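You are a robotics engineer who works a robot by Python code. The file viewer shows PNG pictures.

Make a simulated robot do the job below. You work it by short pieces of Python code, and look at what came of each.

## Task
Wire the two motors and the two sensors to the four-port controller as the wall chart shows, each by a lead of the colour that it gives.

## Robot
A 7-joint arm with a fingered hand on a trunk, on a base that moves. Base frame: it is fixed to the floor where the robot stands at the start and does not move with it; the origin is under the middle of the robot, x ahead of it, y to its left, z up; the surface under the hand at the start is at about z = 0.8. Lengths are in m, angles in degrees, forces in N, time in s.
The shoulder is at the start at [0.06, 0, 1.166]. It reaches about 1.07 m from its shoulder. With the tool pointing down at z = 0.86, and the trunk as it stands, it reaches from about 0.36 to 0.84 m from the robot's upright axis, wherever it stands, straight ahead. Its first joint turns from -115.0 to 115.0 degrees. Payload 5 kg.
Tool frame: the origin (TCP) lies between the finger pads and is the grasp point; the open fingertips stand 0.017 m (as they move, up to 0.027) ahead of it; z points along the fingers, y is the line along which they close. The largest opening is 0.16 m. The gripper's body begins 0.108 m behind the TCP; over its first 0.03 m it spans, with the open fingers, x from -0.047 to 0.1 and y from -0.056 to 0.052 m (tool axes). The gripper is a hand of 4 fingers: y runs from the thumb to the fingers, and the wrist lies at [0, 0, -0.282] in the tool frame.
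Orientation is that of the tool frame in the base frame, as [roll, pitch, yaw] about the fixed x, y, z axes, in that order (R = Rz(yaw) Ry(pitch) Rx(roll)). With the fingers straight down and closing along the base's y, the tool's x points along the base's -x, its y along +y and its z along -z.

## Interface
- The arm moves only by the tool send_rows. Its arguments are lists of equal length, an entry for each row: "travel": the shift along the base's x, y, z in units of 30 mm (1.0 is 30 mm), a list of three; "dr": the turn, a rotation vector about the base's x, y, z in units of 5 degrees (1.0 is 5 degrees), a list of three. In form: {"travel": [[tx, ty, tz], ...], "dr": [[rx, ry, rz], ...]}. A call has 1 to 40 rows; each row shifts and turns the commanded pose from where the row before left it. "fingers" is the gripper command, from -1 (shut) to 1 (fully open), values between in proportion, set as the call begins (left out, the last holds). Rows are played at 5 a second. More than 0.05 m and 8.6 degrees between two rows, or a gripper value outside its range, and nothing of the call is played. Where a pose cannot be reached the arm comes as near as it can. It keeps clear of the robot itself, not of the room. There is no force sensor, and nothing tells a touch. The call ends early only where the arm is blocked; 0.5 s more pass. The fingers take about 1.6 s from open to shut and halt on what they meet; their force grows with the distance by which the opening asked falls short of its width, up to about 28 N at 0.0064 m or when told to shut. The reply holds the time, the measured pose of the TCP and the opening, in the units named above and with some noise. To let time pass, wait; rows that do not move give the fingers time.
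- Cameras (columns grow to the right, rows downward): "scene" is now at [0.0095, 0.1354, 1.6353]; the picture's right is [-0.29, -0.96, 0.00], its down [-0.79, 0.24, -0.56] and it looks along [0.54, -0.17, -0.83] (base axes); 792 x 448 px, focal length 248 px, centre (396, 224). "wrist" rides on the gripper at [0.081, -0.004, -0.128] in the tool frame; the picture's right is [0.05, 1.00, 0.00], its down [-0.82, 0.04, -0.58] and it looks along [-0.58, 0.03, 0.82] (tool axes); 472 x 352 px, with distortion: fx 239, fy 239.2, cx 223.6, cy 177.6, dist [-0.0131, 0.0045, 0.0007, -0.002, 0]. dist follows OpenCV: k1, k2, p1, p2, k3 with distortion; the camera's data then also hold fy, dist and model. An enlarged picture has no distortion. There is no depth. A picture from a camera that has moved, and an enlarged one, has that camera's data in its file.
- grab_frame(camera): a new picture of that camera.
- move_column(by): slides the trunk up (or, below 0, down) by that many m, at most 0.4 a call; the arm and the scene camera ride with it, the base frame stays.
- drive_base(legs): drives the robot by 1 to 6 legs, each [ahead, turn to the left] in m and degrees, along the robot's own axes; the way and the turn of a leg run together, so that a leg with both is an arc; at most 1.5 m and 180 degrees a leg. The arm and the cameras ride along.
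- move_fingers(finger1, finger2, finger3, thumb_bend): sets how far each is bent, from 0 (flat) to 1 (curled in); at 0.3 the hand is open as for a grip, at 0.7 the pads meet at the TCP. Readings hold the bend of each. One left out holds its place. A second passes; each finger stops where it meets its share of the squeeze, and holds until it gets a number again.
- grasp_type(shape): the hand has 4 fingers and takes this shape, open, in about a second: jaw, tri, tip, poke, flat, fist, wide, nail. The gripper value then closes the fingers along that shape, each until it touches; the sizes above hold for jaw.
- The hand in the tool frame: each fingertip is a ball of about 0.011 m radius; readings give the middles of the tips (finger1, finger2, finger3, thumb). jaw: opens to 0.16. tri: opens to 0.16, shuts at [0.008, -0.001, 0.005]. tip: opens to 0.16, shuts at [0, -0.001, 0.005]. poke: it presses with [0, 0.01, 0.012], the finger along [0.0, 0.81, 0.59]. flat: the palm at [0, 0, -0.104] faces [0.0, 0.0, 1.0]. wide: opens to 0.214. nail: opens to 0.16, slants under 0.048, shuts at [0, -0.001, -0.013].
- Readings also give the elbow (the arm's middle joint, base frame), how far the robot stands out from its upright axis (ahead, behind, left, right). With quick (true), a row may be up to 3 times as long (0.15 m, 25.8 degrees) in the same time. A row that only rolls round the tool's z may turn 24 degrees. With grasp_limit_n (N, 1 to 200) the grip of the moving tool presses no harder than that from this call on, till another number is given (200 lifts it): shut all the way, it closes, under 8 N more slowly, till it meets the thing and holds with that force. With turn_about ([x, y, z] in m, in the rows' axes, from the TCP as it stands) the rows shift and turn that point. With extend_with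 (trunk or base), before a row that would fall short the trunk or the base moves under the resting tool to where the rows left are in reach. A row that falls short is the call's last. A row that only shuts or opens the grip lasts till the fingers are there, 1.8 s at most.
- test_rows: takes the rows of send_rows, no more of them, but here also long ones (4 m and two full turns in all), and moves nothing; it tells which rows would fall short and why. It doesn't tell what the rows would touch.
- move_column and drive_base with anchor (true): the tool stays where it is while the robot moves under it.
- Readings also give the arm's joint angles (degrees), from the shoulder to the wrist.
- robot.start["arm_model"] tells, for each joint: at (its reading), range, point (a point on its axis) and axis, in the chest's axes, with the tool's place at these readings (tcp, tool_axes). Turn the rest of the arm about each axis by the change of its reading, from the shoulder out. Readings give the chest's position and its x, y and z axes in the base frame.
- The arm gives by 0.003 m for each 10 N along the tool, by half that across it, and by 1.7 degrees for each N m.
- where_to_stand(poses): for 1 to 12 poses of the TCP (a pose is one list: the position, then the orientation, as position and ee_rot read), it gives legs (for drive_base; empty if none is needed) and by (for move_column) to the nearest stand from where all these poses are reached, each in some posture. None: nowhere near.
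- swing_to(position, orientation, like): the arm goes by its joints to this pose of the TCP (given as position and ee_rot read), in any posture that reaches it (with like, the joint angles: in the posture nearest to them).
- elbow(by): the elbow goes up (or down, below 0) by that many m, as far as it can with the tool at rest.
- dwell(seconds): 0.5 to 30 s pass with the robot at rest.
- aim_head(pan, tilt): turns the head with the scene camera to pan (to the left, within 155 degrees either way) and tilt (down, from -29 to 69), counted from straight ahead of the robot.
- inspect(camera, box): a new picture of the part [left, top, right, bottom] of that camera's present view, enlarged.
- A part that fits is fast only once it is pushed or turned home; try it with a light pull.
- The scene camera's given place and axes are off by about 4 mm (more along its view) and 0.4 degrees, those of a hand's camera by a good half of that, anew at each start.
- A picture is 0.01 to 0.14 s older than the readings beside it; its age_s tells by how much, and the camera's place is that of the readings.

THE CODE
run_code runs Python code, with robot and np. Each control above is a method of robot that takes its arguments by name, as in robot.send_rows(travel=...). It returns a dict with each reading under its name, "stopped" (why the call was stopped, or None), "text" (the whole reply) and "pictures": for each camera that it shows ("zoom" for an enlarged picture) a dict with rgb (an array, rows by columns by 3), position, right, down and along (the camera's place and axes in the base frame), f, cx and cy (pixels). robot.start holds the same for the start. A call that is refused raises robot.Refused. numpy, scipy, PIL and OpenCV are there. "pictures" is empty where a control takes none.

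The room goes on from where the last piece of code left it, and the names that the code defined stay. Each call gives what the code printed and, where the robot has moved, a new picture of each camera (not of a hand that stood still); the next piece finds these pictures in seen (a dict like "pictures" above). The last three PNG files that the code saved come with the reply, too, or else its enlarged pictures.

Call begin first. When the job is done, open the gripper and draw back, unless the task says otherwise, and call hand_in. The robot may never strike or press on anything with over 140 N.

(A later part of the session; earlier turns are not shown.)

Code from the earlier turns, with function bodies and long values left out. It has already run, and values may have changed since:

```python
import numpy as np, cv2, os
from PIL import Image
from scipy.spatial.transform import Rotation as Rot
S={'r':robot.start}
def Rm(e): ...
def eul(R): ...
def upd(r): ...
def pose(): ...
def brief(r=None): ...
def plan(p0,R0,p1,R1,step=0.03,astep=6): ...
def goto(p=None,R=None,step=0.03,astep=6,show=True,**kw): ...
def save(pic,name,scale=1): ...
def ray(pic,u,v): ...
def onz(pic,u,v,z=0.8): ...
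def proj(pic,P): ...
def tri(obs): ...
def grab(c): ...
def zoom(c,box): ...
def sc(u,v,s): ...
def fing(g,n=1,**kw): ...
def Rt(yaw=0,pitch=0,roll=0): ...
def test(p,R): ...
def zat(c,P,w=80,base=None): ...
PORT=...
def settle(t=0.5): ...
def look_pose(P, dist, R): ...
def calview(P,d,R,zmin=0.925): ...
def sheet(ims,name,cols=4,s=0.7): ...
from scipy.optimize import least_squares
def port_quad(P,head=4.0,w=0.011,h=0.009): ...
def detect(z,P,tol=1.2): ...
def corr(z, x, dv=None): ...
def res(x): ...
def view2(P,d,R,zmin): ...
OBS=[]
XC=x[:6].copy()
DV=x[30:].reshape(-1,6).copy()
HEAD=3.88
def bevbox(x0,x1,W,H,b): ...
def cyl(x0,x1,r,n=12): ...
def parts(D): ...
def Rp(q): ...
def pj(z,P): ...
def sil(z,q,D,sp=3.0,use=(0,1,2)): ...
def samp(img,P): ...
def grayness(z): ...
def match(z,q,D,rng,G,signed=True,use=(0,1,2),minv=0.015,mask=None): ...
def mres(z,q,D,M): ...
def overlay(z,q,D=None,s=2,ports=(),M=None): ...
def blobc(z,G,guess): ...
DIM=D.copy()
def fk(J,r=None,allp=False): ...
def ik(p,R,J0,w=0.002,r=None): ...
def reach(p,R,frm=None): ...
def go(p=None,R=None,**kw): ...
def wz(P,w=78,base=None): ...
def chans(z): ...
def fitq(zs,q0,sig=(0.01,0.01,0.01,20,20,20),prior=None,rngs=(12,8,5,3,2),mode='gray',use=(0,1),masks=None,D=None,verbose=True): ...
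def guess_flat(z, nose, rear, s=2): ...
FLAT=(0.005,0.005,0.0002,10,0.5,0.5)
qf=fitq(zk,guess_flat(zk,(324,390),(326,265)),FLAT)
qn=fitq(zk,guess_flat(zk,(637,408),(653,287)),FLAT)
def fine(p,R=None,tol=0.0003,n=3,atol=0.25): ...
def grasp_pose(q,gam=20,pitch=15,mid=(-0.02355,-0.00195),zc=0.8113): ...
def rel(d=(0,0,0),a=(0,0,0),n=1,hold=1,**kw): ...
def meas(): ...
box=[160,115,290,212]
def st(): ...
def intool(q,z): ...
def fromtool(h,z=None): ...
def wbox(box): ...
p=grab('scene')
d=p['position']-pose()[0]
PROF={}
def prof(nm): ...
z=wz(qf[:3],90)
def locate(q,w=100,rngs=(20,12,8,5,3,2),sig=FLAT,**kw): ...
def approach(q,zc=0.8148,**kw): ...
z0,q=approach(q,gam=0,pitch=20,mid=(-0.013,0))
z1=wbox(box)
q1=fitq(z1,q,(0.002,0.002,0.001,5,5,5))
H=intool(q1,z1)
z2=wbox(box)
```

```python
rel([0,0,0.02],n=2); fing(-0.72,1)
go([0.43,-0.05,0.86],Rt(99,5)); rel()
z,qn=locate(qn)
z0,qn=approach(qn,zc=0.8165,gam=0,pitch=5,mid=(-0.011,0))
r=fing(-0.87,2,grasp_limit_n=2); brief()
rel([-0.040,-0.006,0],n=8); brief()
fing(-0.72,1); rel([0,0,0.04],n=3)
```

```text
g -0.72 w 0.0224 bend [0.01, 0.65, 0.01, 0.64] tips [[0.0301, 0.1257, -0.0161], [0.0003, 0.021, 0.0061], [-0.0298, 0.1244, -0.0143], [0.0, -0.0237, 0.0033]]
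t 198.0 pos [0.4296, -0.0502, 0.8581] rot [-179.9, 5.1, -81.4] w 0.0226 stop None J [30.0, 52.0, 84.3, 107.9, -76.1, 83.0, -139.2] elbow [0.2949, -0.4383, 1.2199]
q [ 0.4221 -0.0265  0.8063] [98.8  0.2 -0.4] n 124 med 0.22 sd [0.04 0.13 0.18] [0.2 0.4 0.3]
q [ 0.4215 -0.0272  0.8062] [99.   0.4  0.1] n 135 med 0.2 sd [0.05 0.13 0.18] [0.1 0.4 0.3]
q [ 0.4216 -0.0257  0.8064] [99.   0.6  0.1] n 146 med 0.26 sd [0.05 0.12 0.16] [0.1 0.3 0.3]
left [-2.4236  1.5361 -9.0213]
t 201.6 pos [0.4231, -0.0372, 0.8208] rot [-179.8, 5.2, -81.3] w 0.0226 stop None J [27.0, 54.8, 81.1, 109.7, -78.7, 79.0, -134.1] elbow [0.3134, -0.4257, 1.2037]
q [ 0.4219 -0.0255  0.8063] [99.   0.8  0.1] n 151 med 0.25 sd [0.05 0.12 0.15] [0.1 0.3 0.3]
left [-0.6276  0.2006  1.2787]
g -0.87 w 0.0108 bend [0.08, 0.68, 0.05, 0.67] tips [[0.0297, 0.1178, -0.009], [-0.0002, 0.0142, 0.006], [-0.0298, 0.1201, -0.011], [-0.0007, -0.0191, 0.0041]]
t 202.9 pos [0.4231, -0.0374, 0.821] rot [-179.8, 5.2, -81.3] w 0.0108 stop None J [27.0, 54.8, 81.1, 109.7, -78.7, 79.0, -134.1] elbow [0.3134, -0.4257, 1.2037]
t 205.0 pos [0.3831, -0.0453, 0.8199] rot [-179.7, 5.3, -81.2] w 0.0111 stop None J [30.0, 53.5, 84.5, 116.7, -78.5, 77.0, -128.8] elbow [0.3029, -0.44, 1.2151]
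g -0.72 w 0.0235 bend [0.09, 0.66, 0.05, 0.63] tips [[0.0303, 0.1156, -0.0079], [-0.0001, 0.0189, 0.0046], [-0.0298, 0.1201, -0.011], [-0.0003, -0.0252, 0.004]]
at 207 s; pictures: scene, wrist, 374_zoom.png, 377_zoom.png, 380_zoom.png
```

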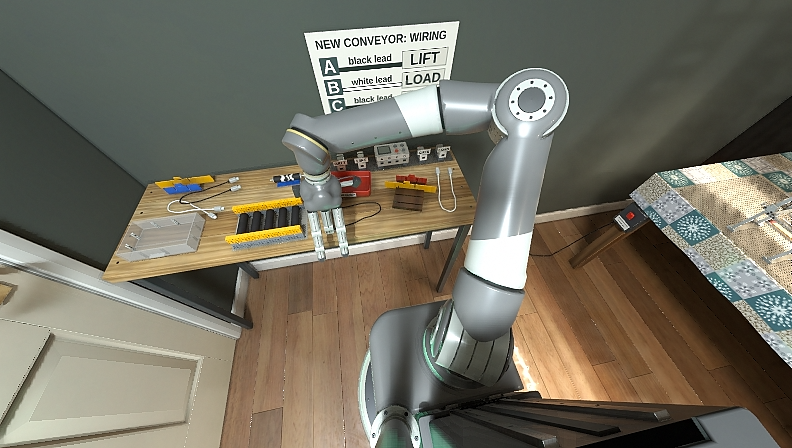

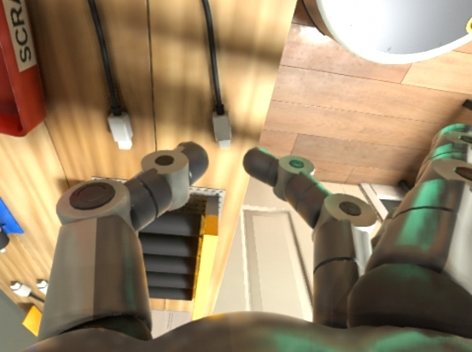

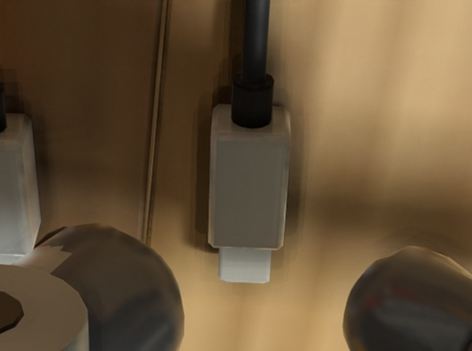

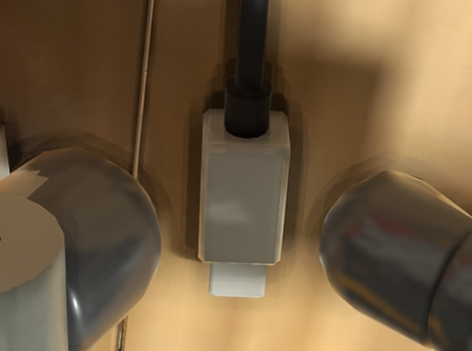

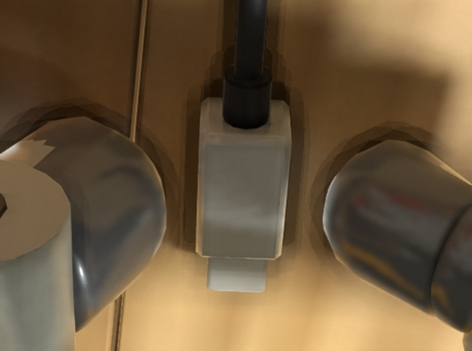

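```python
rel([0.05,0,0.03],n=3)
upd(robot.grasp_type(shape='nail')); fing(-0.45,1); fing(-0.68,1)
def nail_pose(q,xg=-0.012,gam=0,pitch=0,yg=0,zt=0.8035):
    R=Rt(q[3]+gam,pitch); a=np.radians(q[3]); c=np.r_[q[:2]+np.array([[np.cos(a),-np.sin(a)],[np.sin(a),np.cos(a)]])@np.array([xg,yg]),0]
    p=c-R@np.array([0,-0.0005,-0.0125]); p[2]=zt+0.0125*(1-np.cos(np.radians(pitch)))
    return p,R
def nail_approach(q,h=0.035,**kw):
    pg,Rg=nail_pose(q,**kw)
    go(pg+[0,0,h],Rg,show=False); rel()
    z,q=locate(q); pg,Rg=nail_pose(q,**kw); d=pg-pose()[0]; a=Rot.from_matrix(Rg@pose()[1].T).as_rotvec(degrees=True)
    rel([d[0],d[1],d[2]+0.012],[0,0,a[2]],n=3)
    z,q=locate(q); pg,Rg=nail_pose(q,**kw); d=pg-pose()[0]; print('left',d*1000)
    rel([d[0]*0.7,d[1]*0.7,d[2]-0.001],n=3); brief()
    z,q=locate(q); pg,Rg=nail_pose(q,**kw); d=pg-pose()[0]; print('left',d*1000)
    return z,q
z0,q=nail_approach(np.r_[0.463,-0.017,0.8063,99.8,0,0])
for i in range(2): rel([0,0,-0.0015]); brief()
save(wbox(box),'a.png',1.5)
```

```text
g -0.45 w 0.0464 bend [0.03, 0.64, 0.02, 0.47] tips [[0.0301, 0.122, -0.0128], [-0.0003, 0.032, -0.0118], [-0.0294, 0.1239, -0.0143], [0.0, -0.0358, -0.012]]
g -0.68 w 0.0262 bend [0.03, 0.7, 0.05, 0.53] tips [[0.0301, 0.122, -0.0128], [-0.0005, 0.0229, -0.0117], [-0.0297, 0.1185, -0.0101], [0.0006, -0.0271, -0.0139]]
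q [ 0.4647 -0.0165  0.8065] [99.5  0.2  0.1] n 142 med 0.26 sd [0.04 0.1  0.17] [0.1 0.4 0.3]
q [ 0.4629 -0.0133  0.8066] [99.5 -0.   0.1] n 155 med 0.45 sd [0.04 0.15 0.19] [0.1 0.4 0.3]
left [ -1.3567   3.7542 -12.3   ]
t 218.0 pos [0.4628, -0.0255, 0.8063] rot [-178.7, -0.1, -80.5] w 0.0243 stop None J [18.3, 55.2, 73.8, 101.2, -82.0, 83.0, -138.0] elbow [0.3256, -0.3825, 1.1947]
q [ 0.464  -0.0156  0.8068] [99.4  0.   0.1] n 170 med 0.4 sd [0.03 0.12 0.16] [0.1 0.3 0.3]
left [ 2.7241 -2.0491 -2.8   ]
t 218.9 pos [0.4609, -0.0253, 0.8051] rot [-178.4, -0.1, -80.5] w 0.0251 stop None J [18.4, 55.2, 73.8, 101.5, -82.2, 82.6, -137.5] elbow [0.3258, -0.3813, 1.1979]
t 219.5 pos [0.4618, -0.0248, 0.8044] rot [-178.1, 0.0, -80.5] w 0.0251 stop None J [18.3, 55.1, 73.8, 101.7, -82.4, 82.3, -137.0] elbow [0.3258, -0.3813, 1.1979]
at 220 s; pictures: scene, wrist, a.png
```

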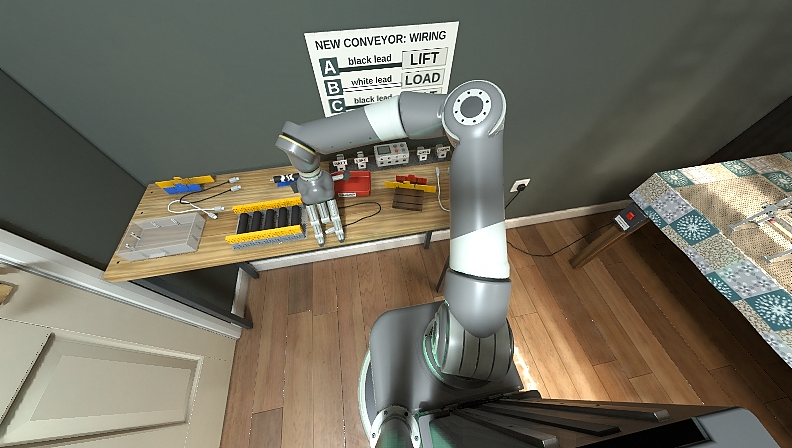

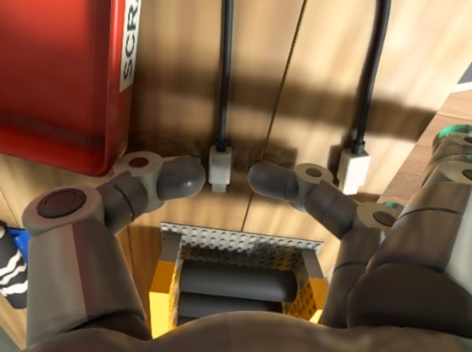

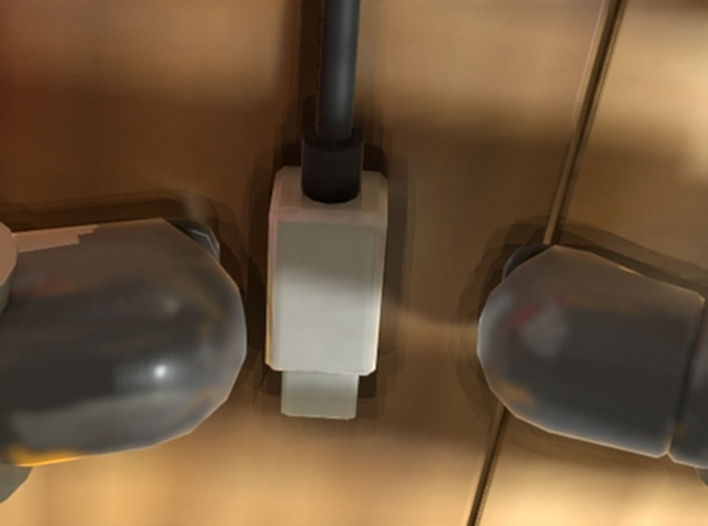

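```python
rel([0,0,0.008],n=2); brief()
fing(-0.78,1,grasp_limit_n=3)
rel([-0.014,-0.002,0],n=4); brief()
fing(-0.70,1)
z,q=locate(q+[-0.011,0,0,0,0,0],rngs=(40,20,12,8,5,3,2)); pg,Rg=nail_pose(q); print((pg-pose()[0])*1000)
Image.fromarray(overlay(z,q,s=1)).save('a.png')
```

```text
t 220.3 pos [0.4634, -0.0256, 0.8072] rot [-179.1, -0.2, -80.3] w 0.0255 stop None J [18.5, 55.7, 74.4, 101.0, -82.4, 84.0, -138.5] elbow [0.328, -0.3828, 1.1935]
g -0.78 w 0.0176 bend [0.11, 0.72, 0.08, 0.57] tips [[0.0303, 0.1142, -0.0061], [0.0, 0.018, -0.0136], [-0.0297, 0.1173, -0.0074], [-0.0009, -0.0204, -0.0152]]
t 222.5 pos [0.4528, -0.0276, 0.8051] rot [-180.0, 0.0, -80.9] w 0.0178 stop None J [19.0, 55.5, 74.7, 102.1, -81.7, 83.9, -137.7] elbow [0.3292, -0.3894, 1.1987]
g -0.7 w 0.023 bend [0.02, 0.69, 0.02, 0.54] tips [[0.0297, 0.1258, -0.0142], [0.0, 0.0224, -0.0116], [-0.0295, 0.1252, -0.0152], [0.0005, -0.0246, -0.0141]]
q [ 0.455  -0.0166  0.8067] [100.3   0.4   0. ] n 168 med 0.44 sd [0.04 0.11 0.15] [0.1 0.3 0.3]
[ 3.6027 -0.8888 -1.5   ]
at 223 s; pictures: scene, wrist, a.png
```

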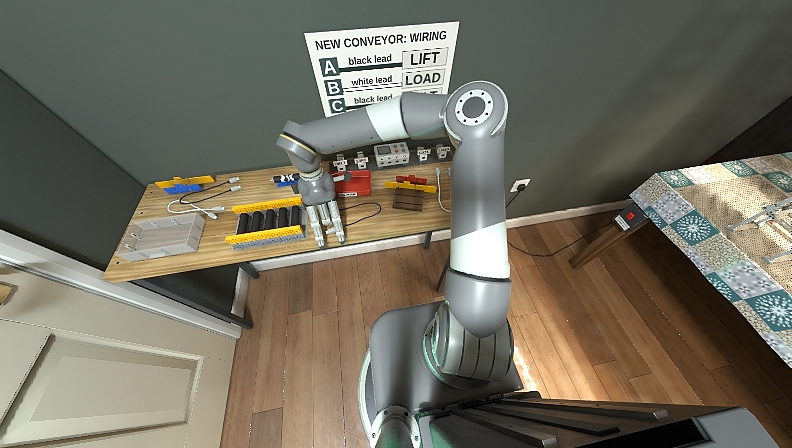

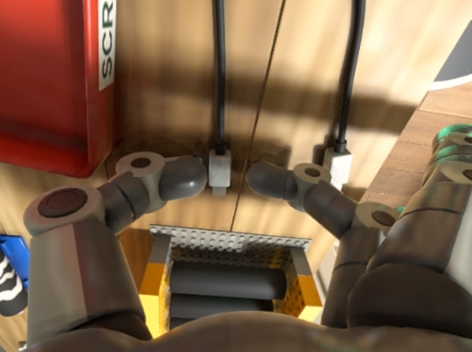

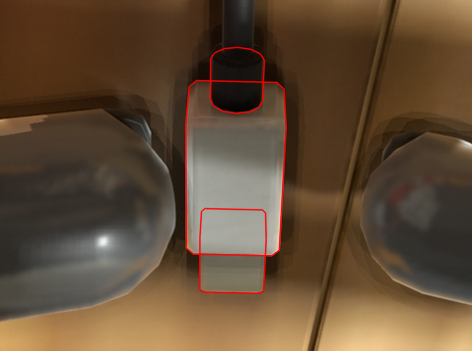

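```python
rel([0.003,-0.0005,-0.0015]); brief()
rel([0,0,-0.0015]); brief()
z0=wbox(box); q=fitq(z0,q,FLAT)
r=fing(-1,2,grasp_limit_n=5); brief()
z1=wbox(box); q1=fitq(z1,q,(0.002,0.002,0.002,5,5,5)); H=intool(q1,z1)
rel([0,0,0.024],n=3); brief(); print(S['r']['fingertips'])
z2=wbox(box)
sheet([overlay(z0,q),overlay(z1,q1),overlay(z2,fromtool(H))],'a.png',3,0.55)
```

```text
t 223.6 pos [0.4573, -0.0282, 0.8031] rot [179.9, -0.1, -80.9] w 0.023 stop None J [18.8, 55.7, 74.4, 101.6, -81.7, 84.0, -138.1] elbow [0.326, -0.3836, 1.1981]
t 224.1 pos [0.4553, -0.0294, 0.8026] rot [-180.0, -0.1, -80.9] w 0.023 stop None J [18.8, 55.8, 74.3, 101.6, -81.8, 83.8, -138.0] elbow [0.3284, -0.3844, 1.1968]
q [ 0.4558 -0.0176  0.8068] [100.3   0.9   0.1] n 127 med 0.25 sd [0.05 0.13 0.16] [0.1 0.4 0.3]
g -1 w 0.0084 bend [0.14, 0.73, 0.14, 0.59] tips [[0.0299, 0.1112, -0.0056], [-0.0002, 0.0135, -0.0126], [-0.0294, 0.1103, -0.0041], [0.0003, -0.0164, -0.0144]]
t 225.8 pos [0.455, -0.0281, 0.8039] rot [179.7, -0.1, -80.9] w 0.0084 stop None J [18.7, 55.8, 74.3, 101.5, -81.6, 84.1, -138.3] elbow [0.3288, -0.3802, 1.1948]
q [ 0.4535 -0.0178  0.8087] [104.2   2.    5. ] n 49 med 0.24 sd [0.19 0.64 0.86] [0.4 1.2 0.8]
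t 226.8 pos [0.4565, -0.0296, 0.8262] rot [180.0, -0.1, -80.8] w 0.0084 stop None J [19.6, 53.7, 75.6, 100.9, -80.0, 85.6, -140.0] elbow [0.3195, -0.3883, 1.2087]
[[0.0305, 0.1002, 0.0007], [-0.0002, 0.0135, -0.0126], [-0.0302, 0.1032, 0.0006], [0.0003, -0.0164, -0.0144]]
at 227 s; pictures: scene, wrist, a.png
```

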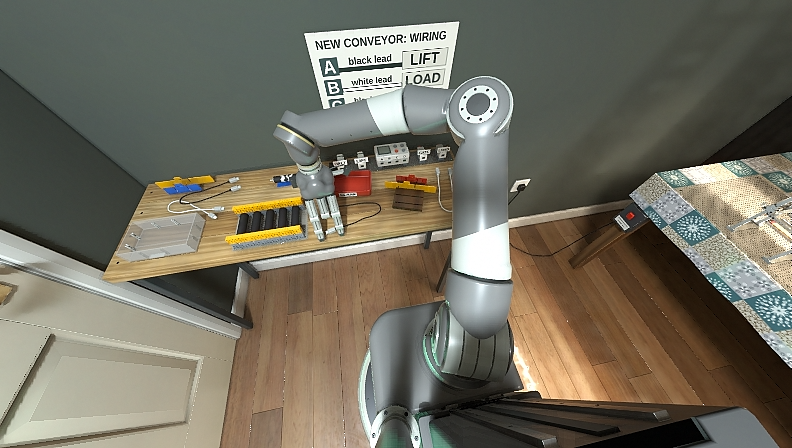

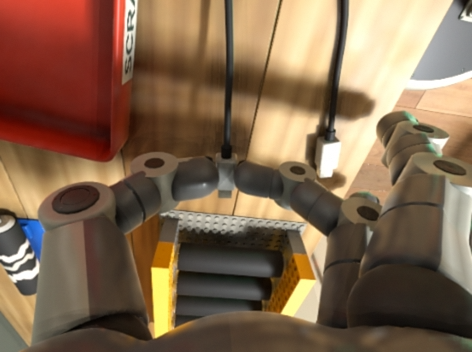

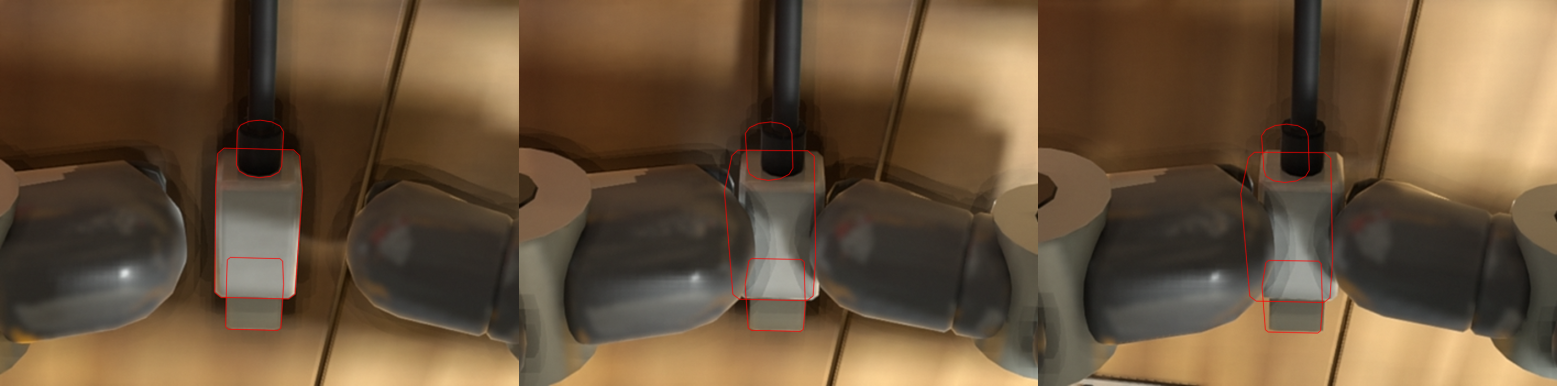

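```python
bx=[188,143,268,203]
za=wbox(bx); settle(4); zb=wbox(bx); print(S['r']['fingertips'],S['r']['bend'])
r=upd(robot.move_fingers(finger1=0,finger3=0)); print(r['fingertips'],r['bend'],r['grip_width'])
settle(2); print(S['r']['fingertips'],S['r']['bend']); zc_=wbox(bx)
sheet([za['rgb'],zb['rgb'],zc_['rgb']],'a.png',3,1.1)
```

```text
[[0.0305, 0.1002, 0.0007], [-0.0002, 0.0135, -0.0126], [-0.0302, 0.1032, 0.0006], [0.0003, -0.0164, -0.0144]] [0.23, 0.73, 0.2, 0.59]
[[0.0299, 0.1099, -0.0024], [-0.0002, 0.0135, -0.0126], [-0.0303, 0.1125, -0.0048], [0.0003, -0.0164, -0.0144]] [0.15, 0.73, 0.13, 0.59] 0.116
[[0.0299, 0.111, -0.0041], [-0.0002, 0.0135, -0.0126], [-0.0303, 0.114, -0.0071], [0.0003, -0.0164, -0.0144]] [0.14, 0.73, 0.11, 0.59]
at 234 s; pictures: scene, wrist, a.png
```

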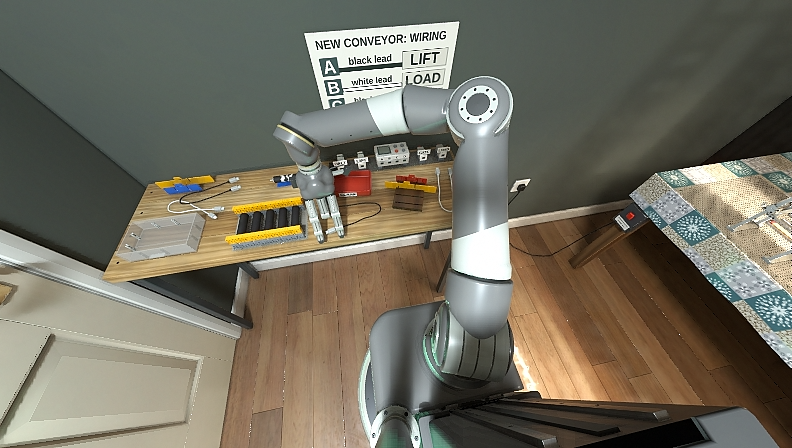

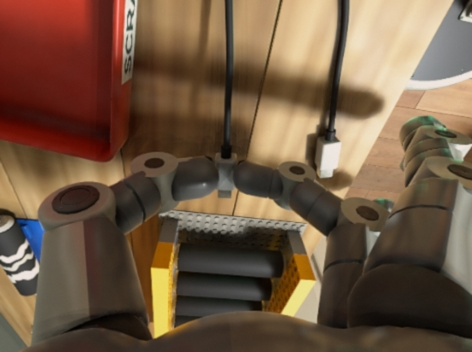

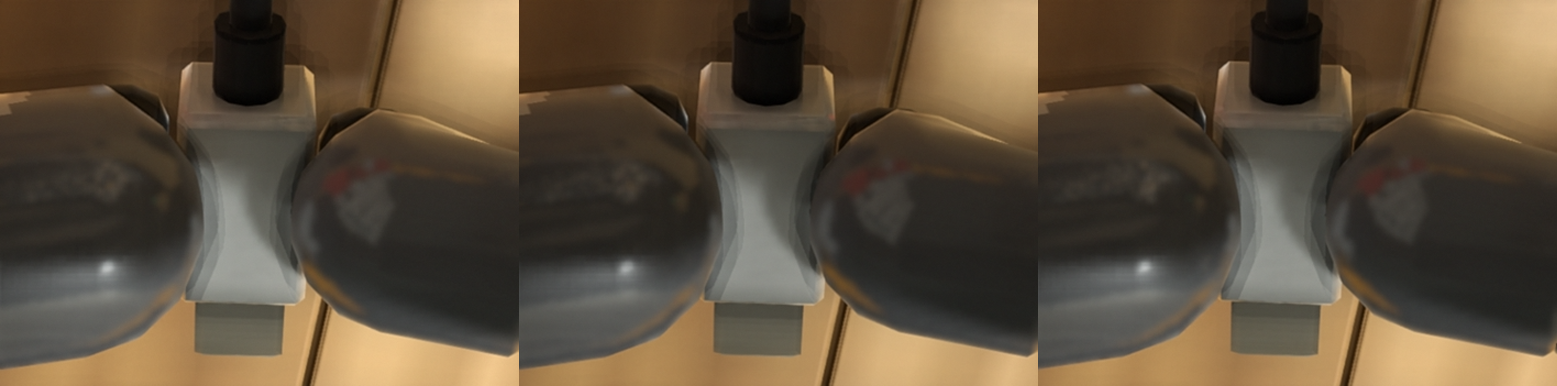

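```python
Hh=None
z=wbox(bx); q=fitq(z,np.r_[pose()[0]+[0.4558-0.4553,-0.0176+0.0294,0.8068-0.8035],100.3,0,0],(0.002,0.002,0.002,2,2,2),mode='col',rngs=(14,8,4,3)); H=intool(q,z); print(H[0]*1000)
Image.fromarray(overlay(z,q,s=1)).save('a.png')
def tcp_for(H,pos,yaw=HEAD,pitch=0,roll=0):
    Rq=Rp(np.r_[0,0,0,yaw,pitch,roll]); R=Rq@H[1].T
    return np.array(pos)-R@H[0],R
NX=np.array([np.cos(np.radians(HEAD)),np.sin(np.radians(HEAD)),0]); NY=np.array([-NX[1],NX[0],0]); NZ=np.array([0,0,1.])
go([0.48,-0.05,0.875],Rt(80,0),step=0.012,astep=4)
go([0.575,-0.085,0.875],Rt(4,0),step=0.012,astep=5)
z=zat('scene',[0.5,-0.1,0.82],160); save(z,'b.png')
```

```text
q [ 0.4567 -0.0195  0.8314] [102.1   3.3  -4.5] n 124 med 0.88 sd [0.06 0.29 0.37] [0.2 0.5 0.4]
[-9.6386 -1.7628 -5.6573]
t 235.3 pos [0.481, -0.0494, 0.8751] rot [179.9, 0.2, -99.6] w 0.1171 stop None J [22.0, 49.7, 76.6, 96.2, -76.7, 90.3, -130.1] elbow [0.302, -0.3958, 1.2277]
t 238.9 pos [0.5729, -0.0855, 0.8757] rot [179.8, -0.2, -176.4] w 0.1171 stop None J [17.4, 50.9, 65.2, 80.7, -73.6, 92.5, -69.1] elbow [0.3148, -0.3747, 1.2158]
at 239 s; pictures: scene, wrist, a.png, b.png
```

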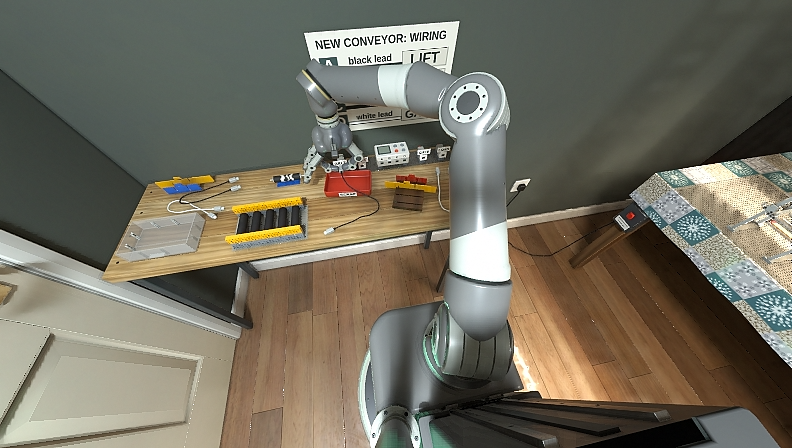

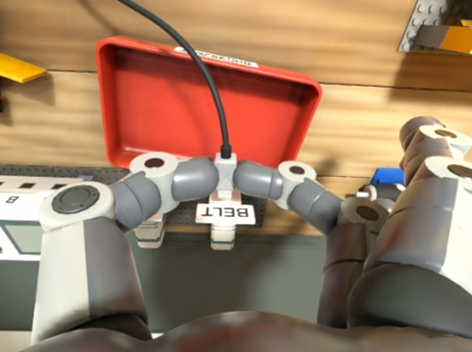

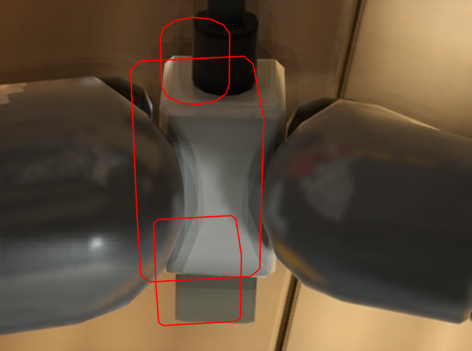

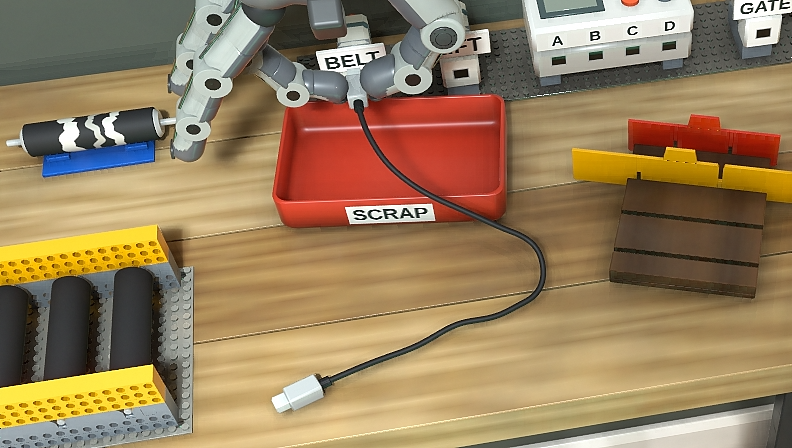

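```python
go(pose()[0]+[-0.015,0,0],None,step=0.008,show=False); rel()
z=wbox(bx); save(z,'a.png',2)
```

```text
at 240 s; pictures: scene, wrist, a.png
```

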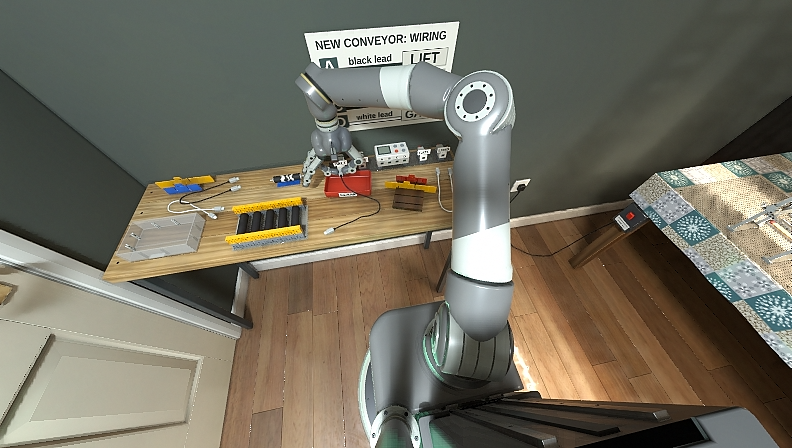

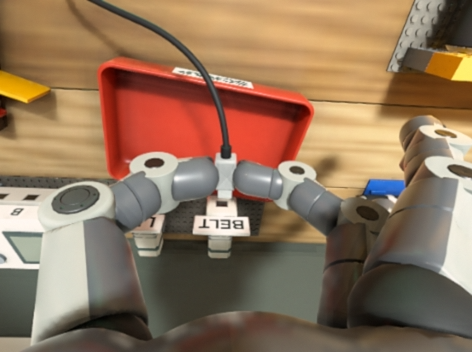

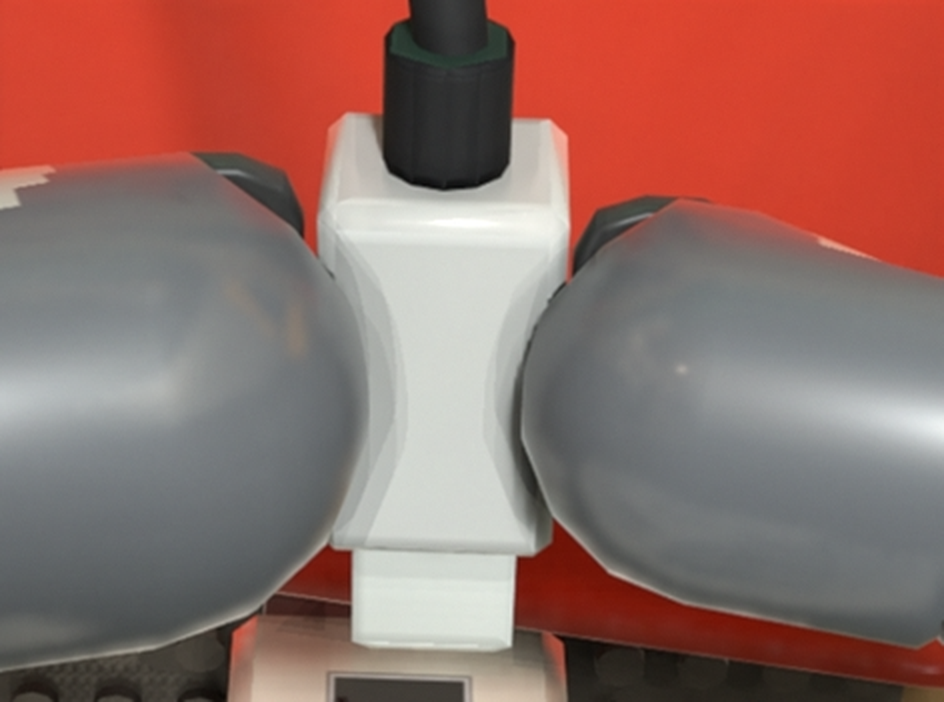

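```python
def kp_init(z,kps,s=2,q0=None):
    L,W,Hh,l,w,h=DIM[:6]; b=0.0005
    mod={'nr':(l,-w/2,h/2-b),'nl':(l,w/2,h/2-b),'fr':(-b,-W/2+b,Hh/2-b),'fl':(-b,W/2-b,Hh/2-b),'br':(-L+b,-W/2+b,-Hh/2+b),'bl':(-L+b,W/2-b,-Hh/2+b),'tr':(-L+b,-W/2,Hh/2-b),'tl':(-L+b,W/2,Hh/2-b)}
    P=np.array([mod[k] for k in kps]); U=np.array([sc(*kps[k],s) for k in kps])
    if q0 is None: q0=np.r_[z['tcp'],np.degrees(np.arctan2(-z['R'][1,0],-z['R'][0,0])),0,0]
    so=least_squares(lambda v:np.r_[(pj(z,P@Rp(v).T+v[:3])-U).ravel(),(v[3:]-q0[3:])/30],q0,x_scale=np.r_[[.001]*3,[1]*3]); return so.x
def polymask(polys,s=2):
    ps=[(np.array(p,np.float32)/s) for p in polys]
    return lambda p: all(cv2.pointPolygonTest(a,(float(p[0]),float(p[1])),True)<0 for a in ps)
q=kp_init(z,dict(nr=(353,643),nl=(511,648),fr=(332,546),fl=(551,548),br=(336,118),bl=(560,125),tr=(320,222),tl=(569,228))); print(q)
mk=polymask([[(0,255),(375,255),(375,555),(0,555)],[(520,270),(944,270),(944,520),(520,520)],[(375,0),(525,0),(525,200),(375,200)]])
q=fitq(z,q,(0.005,0.005,0.005,5,5,5),masks=[mk],rngs=(4,3,2,2)); H=intool(q,z); print(H[0]*1000)
q2=fitq(z,q,(0.005,0.005,0.005,5,5,5),masks=[mk],rngs=(4,3,2,2),mode='col')
Image.fromarray(overlay(z,q,M=S['M'][0])).save('a.png')
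def port_match(z,P,rng,G,mask=None):
    qd=port_quad(P,HEAD,0.0102,0.008); u=pj(z,qd); c=u.mean(0); M=[]; s=np.arange(-rng,rng+.01,0.25); Hh,W=G.shape
    for a in range(4):
        b=(a+1)%4; e=u[b]-u[a]; L=np.linalg.norm(e); n=np.array([e[1],-e[0]])/L
        if n@(u[a]-c)<0: n=-n
        for t in np.linspace(0.15,0.85,max(3,int(L/5))):
            p=u[a]+t*e
            if not(3<p[0]<W-3 and 3<p[1]<Hh-3) or (mask is not None and not mask(p)): continue
            Ps=p+s[:,None]*n; g=samp(G,Ps+0.75*n)-samp(G,Ps-0.75*n); k=np.argmax(g)
            if g[k]>0.12 and 0<k<len(s)-1: M.append((qd[a]*(1-t)+qd[b]*t,Ps[k],n))
    return M
def lum(z): return cv2.GaussianBlur(np.sqrt(np.asarray(z['rgb']).astype(np.float32)[...,1]/np.percentile(z['rgb'][...,1],90)),(0,0),0.6)
def shiftcam(z,v):
    Rv=Rot.from_rotvec(v[3:6]).as_matrix(); o=dict(z); o['position']=z['tcp']+Rv@(z['position']-z['tcp'])+v[:3]; o['tcp']=z['tcp']+v[:3]; o['R']=Rv@z['R']
    for k in ('right','down','along'): o[k]=Rv@z[k]
    return o
def camfix(items,v=None,rngs=(16,8,4,2,2),verbose=True):
    # items: (zoom, [ports], mask)
    v=np.zeros(6) if v is None else v; Gs=[lum(z) for z,_,_ in items]
    for rng in rngs:
        Ms=[sum((port_match(shiftcam(z,v),PORT[k],rng,G,m) for k in ks),[]) for (z,ks,m),G in zip(items,Gs)]
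        def rr(v): return np.concatenate([np.sum((pj(shiftcam(z,v),np.array([m[0] for m in M]))-np.array([m[1] for m in M]))*np.array([m[2] for m in M]),1) for (z,_,_),M in zip(items,Ms) if M])
        def f(v):
            r=rr(v); c=max(0.5,rng/4); r=np.sign(r)*c*np.sqrt(np.log1p((r/c)**2))
            return np.r_[r,v[:3]/0.001,v[3:]/np.radians(0.1)]
        so=least_squares(f,v,x_scale=np.r_[[.001]*3,[.002]*3]); v=so.x
    if verbose: print('camfix mm',np.round(v[:3]*1000,2),'deg',np.round(np.degrees(v[3:]),2),'n',[len(M) for M in Ms],'med',round(float(np.median(np.abs(rr(v)))),2),'sd',np.round(np.sqrt(np.diag(np.linalg.inv(so.jac.T@so.jac)))[:3]*1000,2))
    return v
p,R=tcp_for(H,PORT['BELT']-NX*0.025); print(p,eul(R))
```

```text
[ 0.5723 -0.082   0.8783  5.7252 -0.498   1.0602]
q [ 0.5715 -0.0823  0.8796] [ 5.6 -0.5  2.1] n 122 med 0.03 sd [0.14 0.03 0.19] [0.1 0.4 0.3]
[-12.8232   0.3992  -4.0337]
q [ 0.5711 -0.0823  0.8801] [5.6 0.1 2.1] n 122 med 0.03 sd [0.15 0.03 0.2 ] [0.1 0.4 0.3]
[ 0.5874 -0.0818  0.8323] [-177.8773   -0.6745 -177.898 ]
at 240 s; pictures: a.png
```

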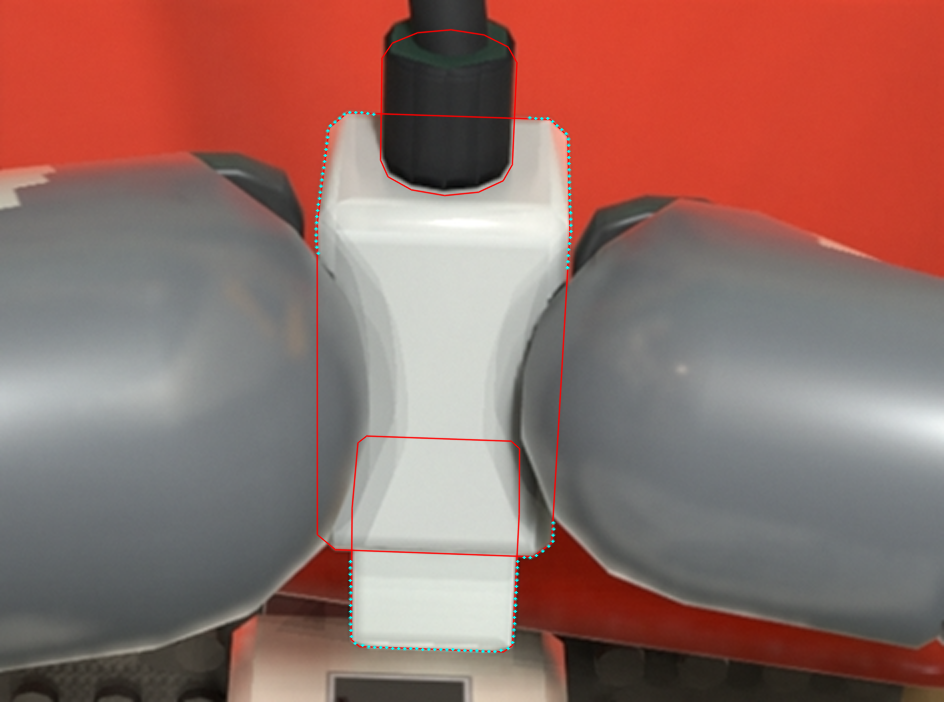

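```python
p,R=tcp_for(H,PORT['BELT']-NX*0.028,pitch=0,roll=0.5)
go(p+[0,0,0.012],R,step=0.008); go(p+[0,0,0.002],R,step=0.005); rel(NX*0.007,n=2); brief()
bx2=[186,150,270,213]
z=wbox(bx2); Image.fromarray(overlay(z,fromtool(H),ports=['BELT'])).save('a.png')
```

```text
t 241.7 pos [0.5837, -0.082, 0.8447] rot [-178.5, -0.8, -177.8] w 0.1171 stop None J [14.7, 54.1, 62.7, 78.9, -75.8, 92.0, -67.0] elbow [0.3277, -0.3599, 1.201]
t 242.6 pos [0.5846, -0.0828, 0.8334] rot [-178.4, -0.7, -178.3] w 0.1171 stop None J [14.5, 54.8, 62.1, 79.1, -75.9, 90.9, -65.9] elbow [0.329, -0.3636, 1.1953]
t 243.5 pos [0.5928, -0.0822, 0.8319] rot [-178.5, -0.9, -178.3] w 0.1171 stop None J [13.7, 55.3, 61.5, 77.4, -76.0, 91.4, -66.9] elbow [0.3368, -0.3594, 1.1904]
at 244 s; pictures: scene, wrist, a.png
```

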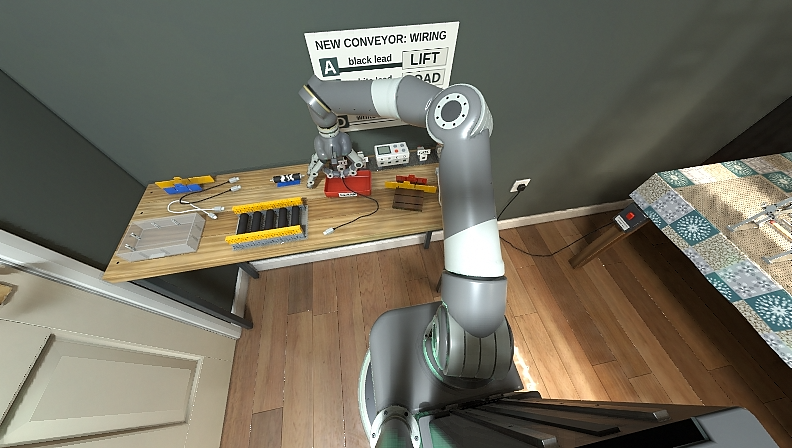

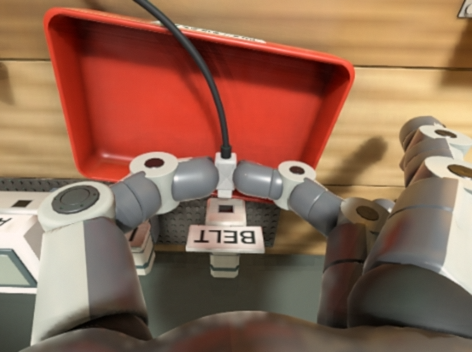

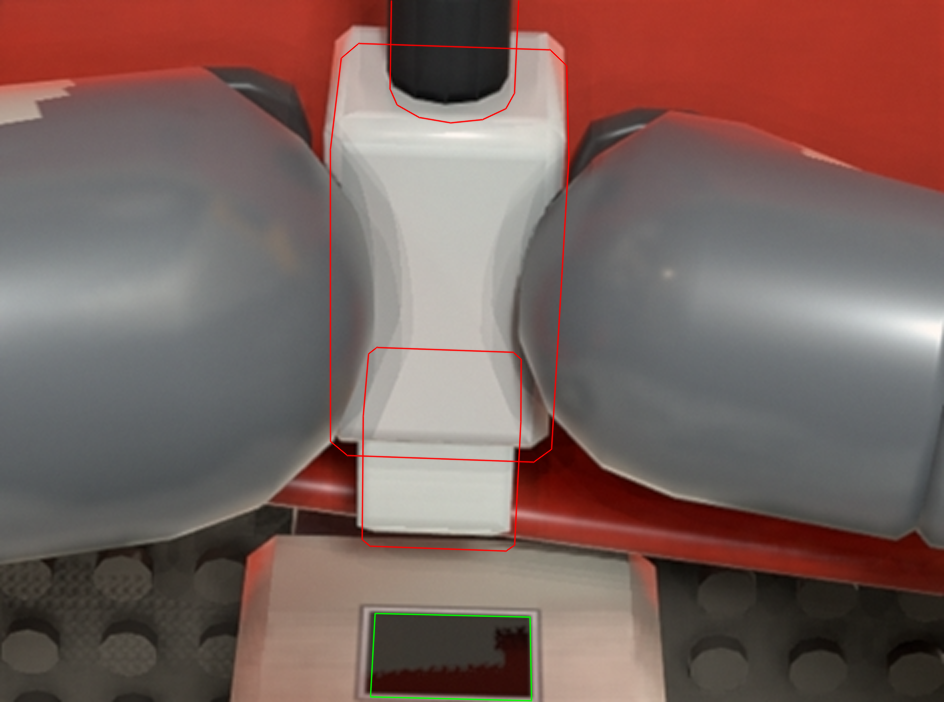

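```python
# outline size from calibration views
rw=[];rh=[]
for vi,zz,k,c,_,_ in OBS:
    zc_=corr(zz,XC,DV[vi]); G=lum(zc_); M=port_match(zc_,PORT[k],3,G)
    for P,u,n in M:
        hit=ray(zc_,*u); o,d=hit; X=o+d*((PORT[k]-o)@NX)/(d@NX)-PORT[k]; m=P-PORT[k]
        if abs(abs(m@NY)-0.0051)<1e-6: rw.append(abs(X@NY))
        else: rh.append(abs(X[2]))
print(2000*np.median(rw),2000*np.median(rh))
PW,PH=2*np.median(rw),2*np.median(rh)
import inspect as _i
def port_match(z,P,rng,G,mask=None):
    qd=port_quad(P,HEAD,PW,PH); u=pj(z,qd); c=u.mean(0); M=[]; s=np.arange(-rng,rng+.01,0.25); Hh,W=G.shape
    for a in range(4):
        b=(a+1)%4; e=u[b]-u[a]; L=np.linalg.norm(e); n=np.array([e[1],-e[0]])/L
        if n@(u[a]-c)<0: n=-n
        for t in np.linspace(0.12,0.88,max(3,int(L/4))):
            p=u[a]+t*e
            if not(3<p[0]<W-3 and 3<p[1]<Hh-3) or (mask is not None and not mask(p)): continue
            Ps=p+s[:,None]*n; g=samp(G,Ps+0.75*n)-samp(G,Ps-0.75*n); k=np.argmax(g)
            if g[k]>0.07 and 0<k<len(s)-1: M.append((qd[a]*(1-t)+qd[b]*t,Ps[k],n))
    return M
def camR(z):
    U,_,Vt=np.linalg.svd(np.array([z['right'],z['down'],z['along']]).T); return U@Vt
def incam(q,z): C=camR(z); return C.T@(q[:3]-z['position']),C.T@Rp(q)
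def fromcam(h,z): C=camR(z); return np.r_[z['position']+C@h[0],Rot.from_matrix(C@h[1]).as_euler('ZYX',degrees=True)]
def hullmask(z,pts_list,margin=3):
    hs=[cv2.convexHull(pj(z,P).astype(np.float32)) for P in pts_list]
    return lambda p: all(cv2.pointPolygonTest(h,(float(p[0]),float(p[1])),True)<-margin for h in hs)
def plug_pts(q): return [p@Rp(q).T+q[:3] for p in parts(DIM)]
def normmask(polys,z0,s=2):
    # polygons drawn on zoom z0, usable on any zoom of the same camera
    ps=[((np.array(p,float)/s-[z0['cx'],z0['cy']])/z0['f']) for p in polys]
    def mk(z):
        a=[(p*z['f']+[z['cx'],z['cy']]).astype(np.float32) for p in ps]
        return lambda p: all(cv2.pointPolygonTest(x,(float(p[0]),float(p[1])),True)<0 for x in a)
    return mk
MK=normmask([[(0,165),(375,165),(375,450),(0,450)],[(515,180),(944,180),(944,415),(515,415)],[(380,-100),(520,-100),(520,110),(380,110)]],z)
q=kp_init(z,dict(nr=(360,528),nl=(511,534),fr=(336,438),fl=(548,440),br=(343,32),bl=(557,38),tr=(326,133),tl=(564,140)))
q=fitq(z,q,(0.003,0.003,0.003,3,3,3),masks=[MK(z)],rngs=(4,3,2,2),mode='col'); HC=incam(q,z)
def offset(q,port):
    tip=q[:3]+Rp(q)@np.array([DIM[3],0,0]); d=tip-PORT[port]; return np.array([d@NX,d@NY,d[2]])
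def observe(port,others=(),fit=True,bxx=None,sig=(0.001,0.001,0.001,2,2,2),name='a.png',rngs=(12,6,3,2,2)):
    global HC
    z=wbox(bxx or [184,150,272,224]); q=fromcam(HC,z)
    if fit:
        q=fitq(z,q,sig,masks=[MK(z)],rngs=(6,3,2,2),mode='col'); HC=incam(q,z)
    Mp=S['M'][0]
    items=[(z,[port],hullmask(z,plug_pts(q)))]
    for k in others: items.append((wz(PORT[k]),[k],None))
    v=camfix(items,rngs=rngs); z2=shiftcam(z,v); q2=fromcam(HC,z2); off=offset(q2,port); off0=offset(q,port)
    print('tip offset mm (fwd,left,up)',np.round(off*1000,2),'by readings',np.round(off0*1000,2),'ypr',np.round(q2[3:]-[HEAD,0,0],1),'tcp',S['r']['position'])
    if name: Image.fromarray(overlay(z2,q2,ports=[port],M=Mp if fit else None)).save(name)
    S['z']=z2; S['q']=q2
    return off
off=observe('BELT')
```

```text
10.33819586001421 7.649388816210911
q [ 0.6035 -0.0817  0.8371] [3.4 2.  0.7] n 115 med 0.24 sd [0.16 0.03 0.22] [0.1 0.4 0.3]
q [ 0.6034 -0.0817  0.8372] [3.4 2.2 0.7] n 100 med 0.24 sd [0.19 0.04 0.26] [0.1 0.4 0.4]
camfix mm [ 0.68  0.23 -0.5 ] deg [-0. -0.  0.] n [49] med 0.24 sd [0.51 0.08 0.57]
tip offset mm (fwd,left,up) [-12.75  -1.07   0.23] by readings [-13.44  -1.26   0.73] ypr [-0.4  2.2  0.7] tcp [0.5928, -0.0822, 0.8319]
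at 244 s; pictures: a.png
```

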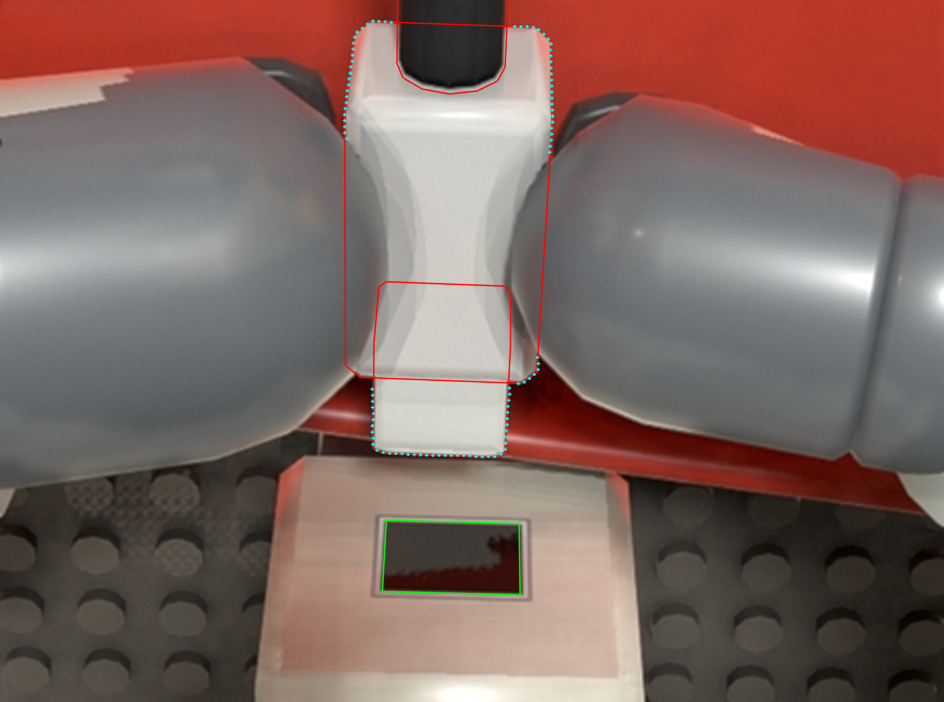

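```python
def step(f,l=0,u=0,n=2,a=(0,0,0),**kw): return rel((NX*f+NY*l+NZ*u)/1000,a,n=n,**kw)
step(5,1.1,-0.2); off=observe('BELT')
step(3.5,-off[1]*1000,-off[2]*1000); off=observe('BELT')
```

```text
q [ 0.6094 -0.0808  0.8361] [3.4 2.2 0.6] n 100 med 0.22 sd [0.19 0.03 0.26] [0.1 0.4 0.4]
camfix mm [ 0.84  0.45 -0.17] deg [0. 0. 0.] n [50] med 0.01 sd [0.49 0.07 0.58]
tip offset mm (fwd,left,up) [-6.54 -0.37 -0.53] by readings [-7.4  -0.76 -0.36] ypr [-0.5  2.2  0.6] tcp [0.5985, -0.0801, 0.8322]
q [ 0.6126 -0.0802  0.8374] [3.3 1.5 0.4] n 98 med 0.21 sd [0.19 0.03 0.27] [0.1 0.5 0.4]
camfix mm [ 0.3   0.38 -0.37] deg [-0.  0.  0.] n [27] med 0.01 sd [0.59 0.09 0.7 ]
tip offset mm (fwd,left,up) [-3.88  0.    0.61] by readings [-4.2  -0.36  0.99] ypr [-0.6  1.5  0.4] tcp [0.6013, -0.0804, 0.8325]
at 245 s; pictures: scene, wrist, a.png
```

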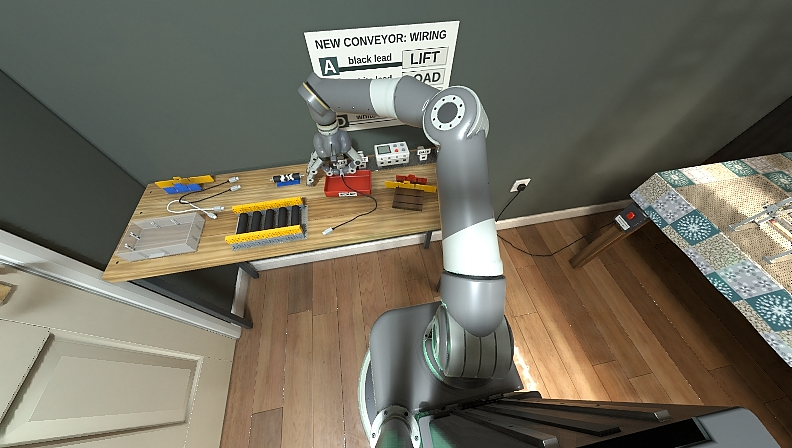

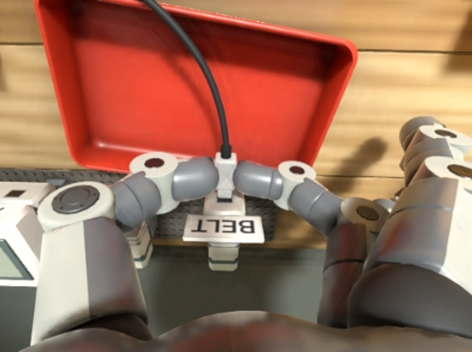

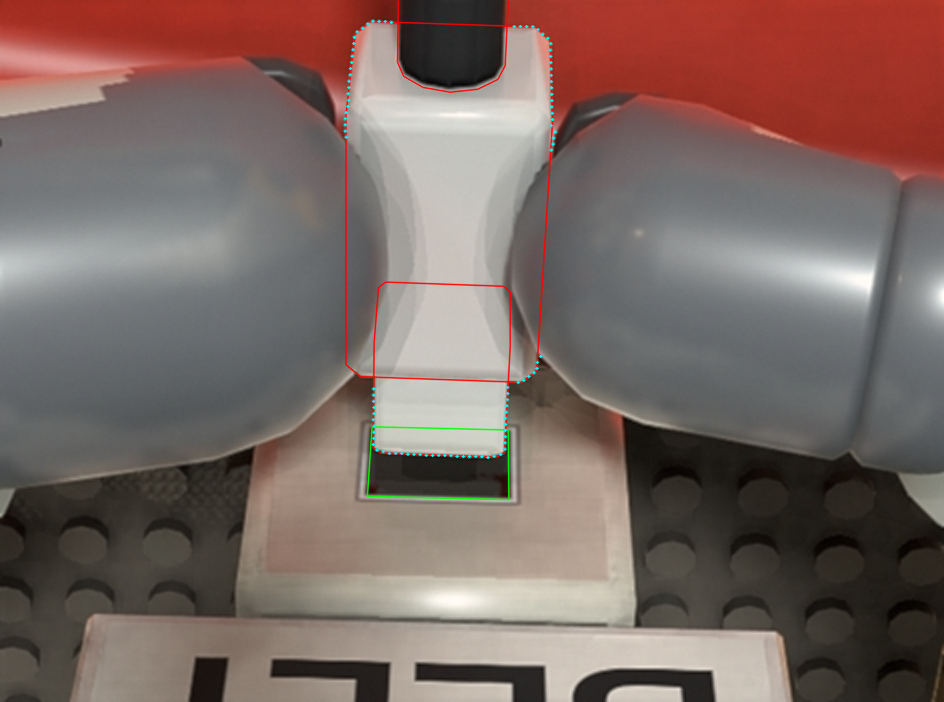

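```python
ims=[]
for f,l,u in ((3,0,-0.3),(3,0,0),(3,0,0)):
    step(f,l,u); off=observe('BELT',fit=False,name=None); ims.append(overlay(S['z'],S['q'],ports=['BELT'])[200:620,250:650])
sheet(ims,'a.png',3,1.0)
```

```text
camfix mm [-0.38  0.35 -0.43] deg [0. 0. 0.] n [27] med 0.01 sd [0.63 0.06 0.76]
tip offset mm (fwd,left,up) [-0.69  0.56 -0.03] by readings [-0.33  0.18  0.4 ] ypr [-0.5  1.5  0.4] tcp [0.604, -0.0789, 0.8338]
camfix mm [ 0.18 -1.56  0.  ] deg [-0.   -0.   -0.01] n [7] med 0.25 sd [0.99 0.14 1.  ]
tip offset mm (fwd,left,up) [ 1.27 -0.47  0.67] by readings [1.19 1.1  0.67] ypr [-0.5  1.5  0.4] tcp [0.6057, -0.0808, 0.8325]
camfix mm [-0.   -0.14  0.  ] deg [-0.  0. -0.] n [2] med 0.87 sd [1.   0.15 1.  ]
tip offset mm (fwd,left,up) [4.2  1.16 1.19] by readings [4.21 1.3  1.19] ypr [-0.5  1.6  0.3] tcp [0.6092, -0.078, 0.8338]
at 248 s; pictures: scene, wrist, a.png
```

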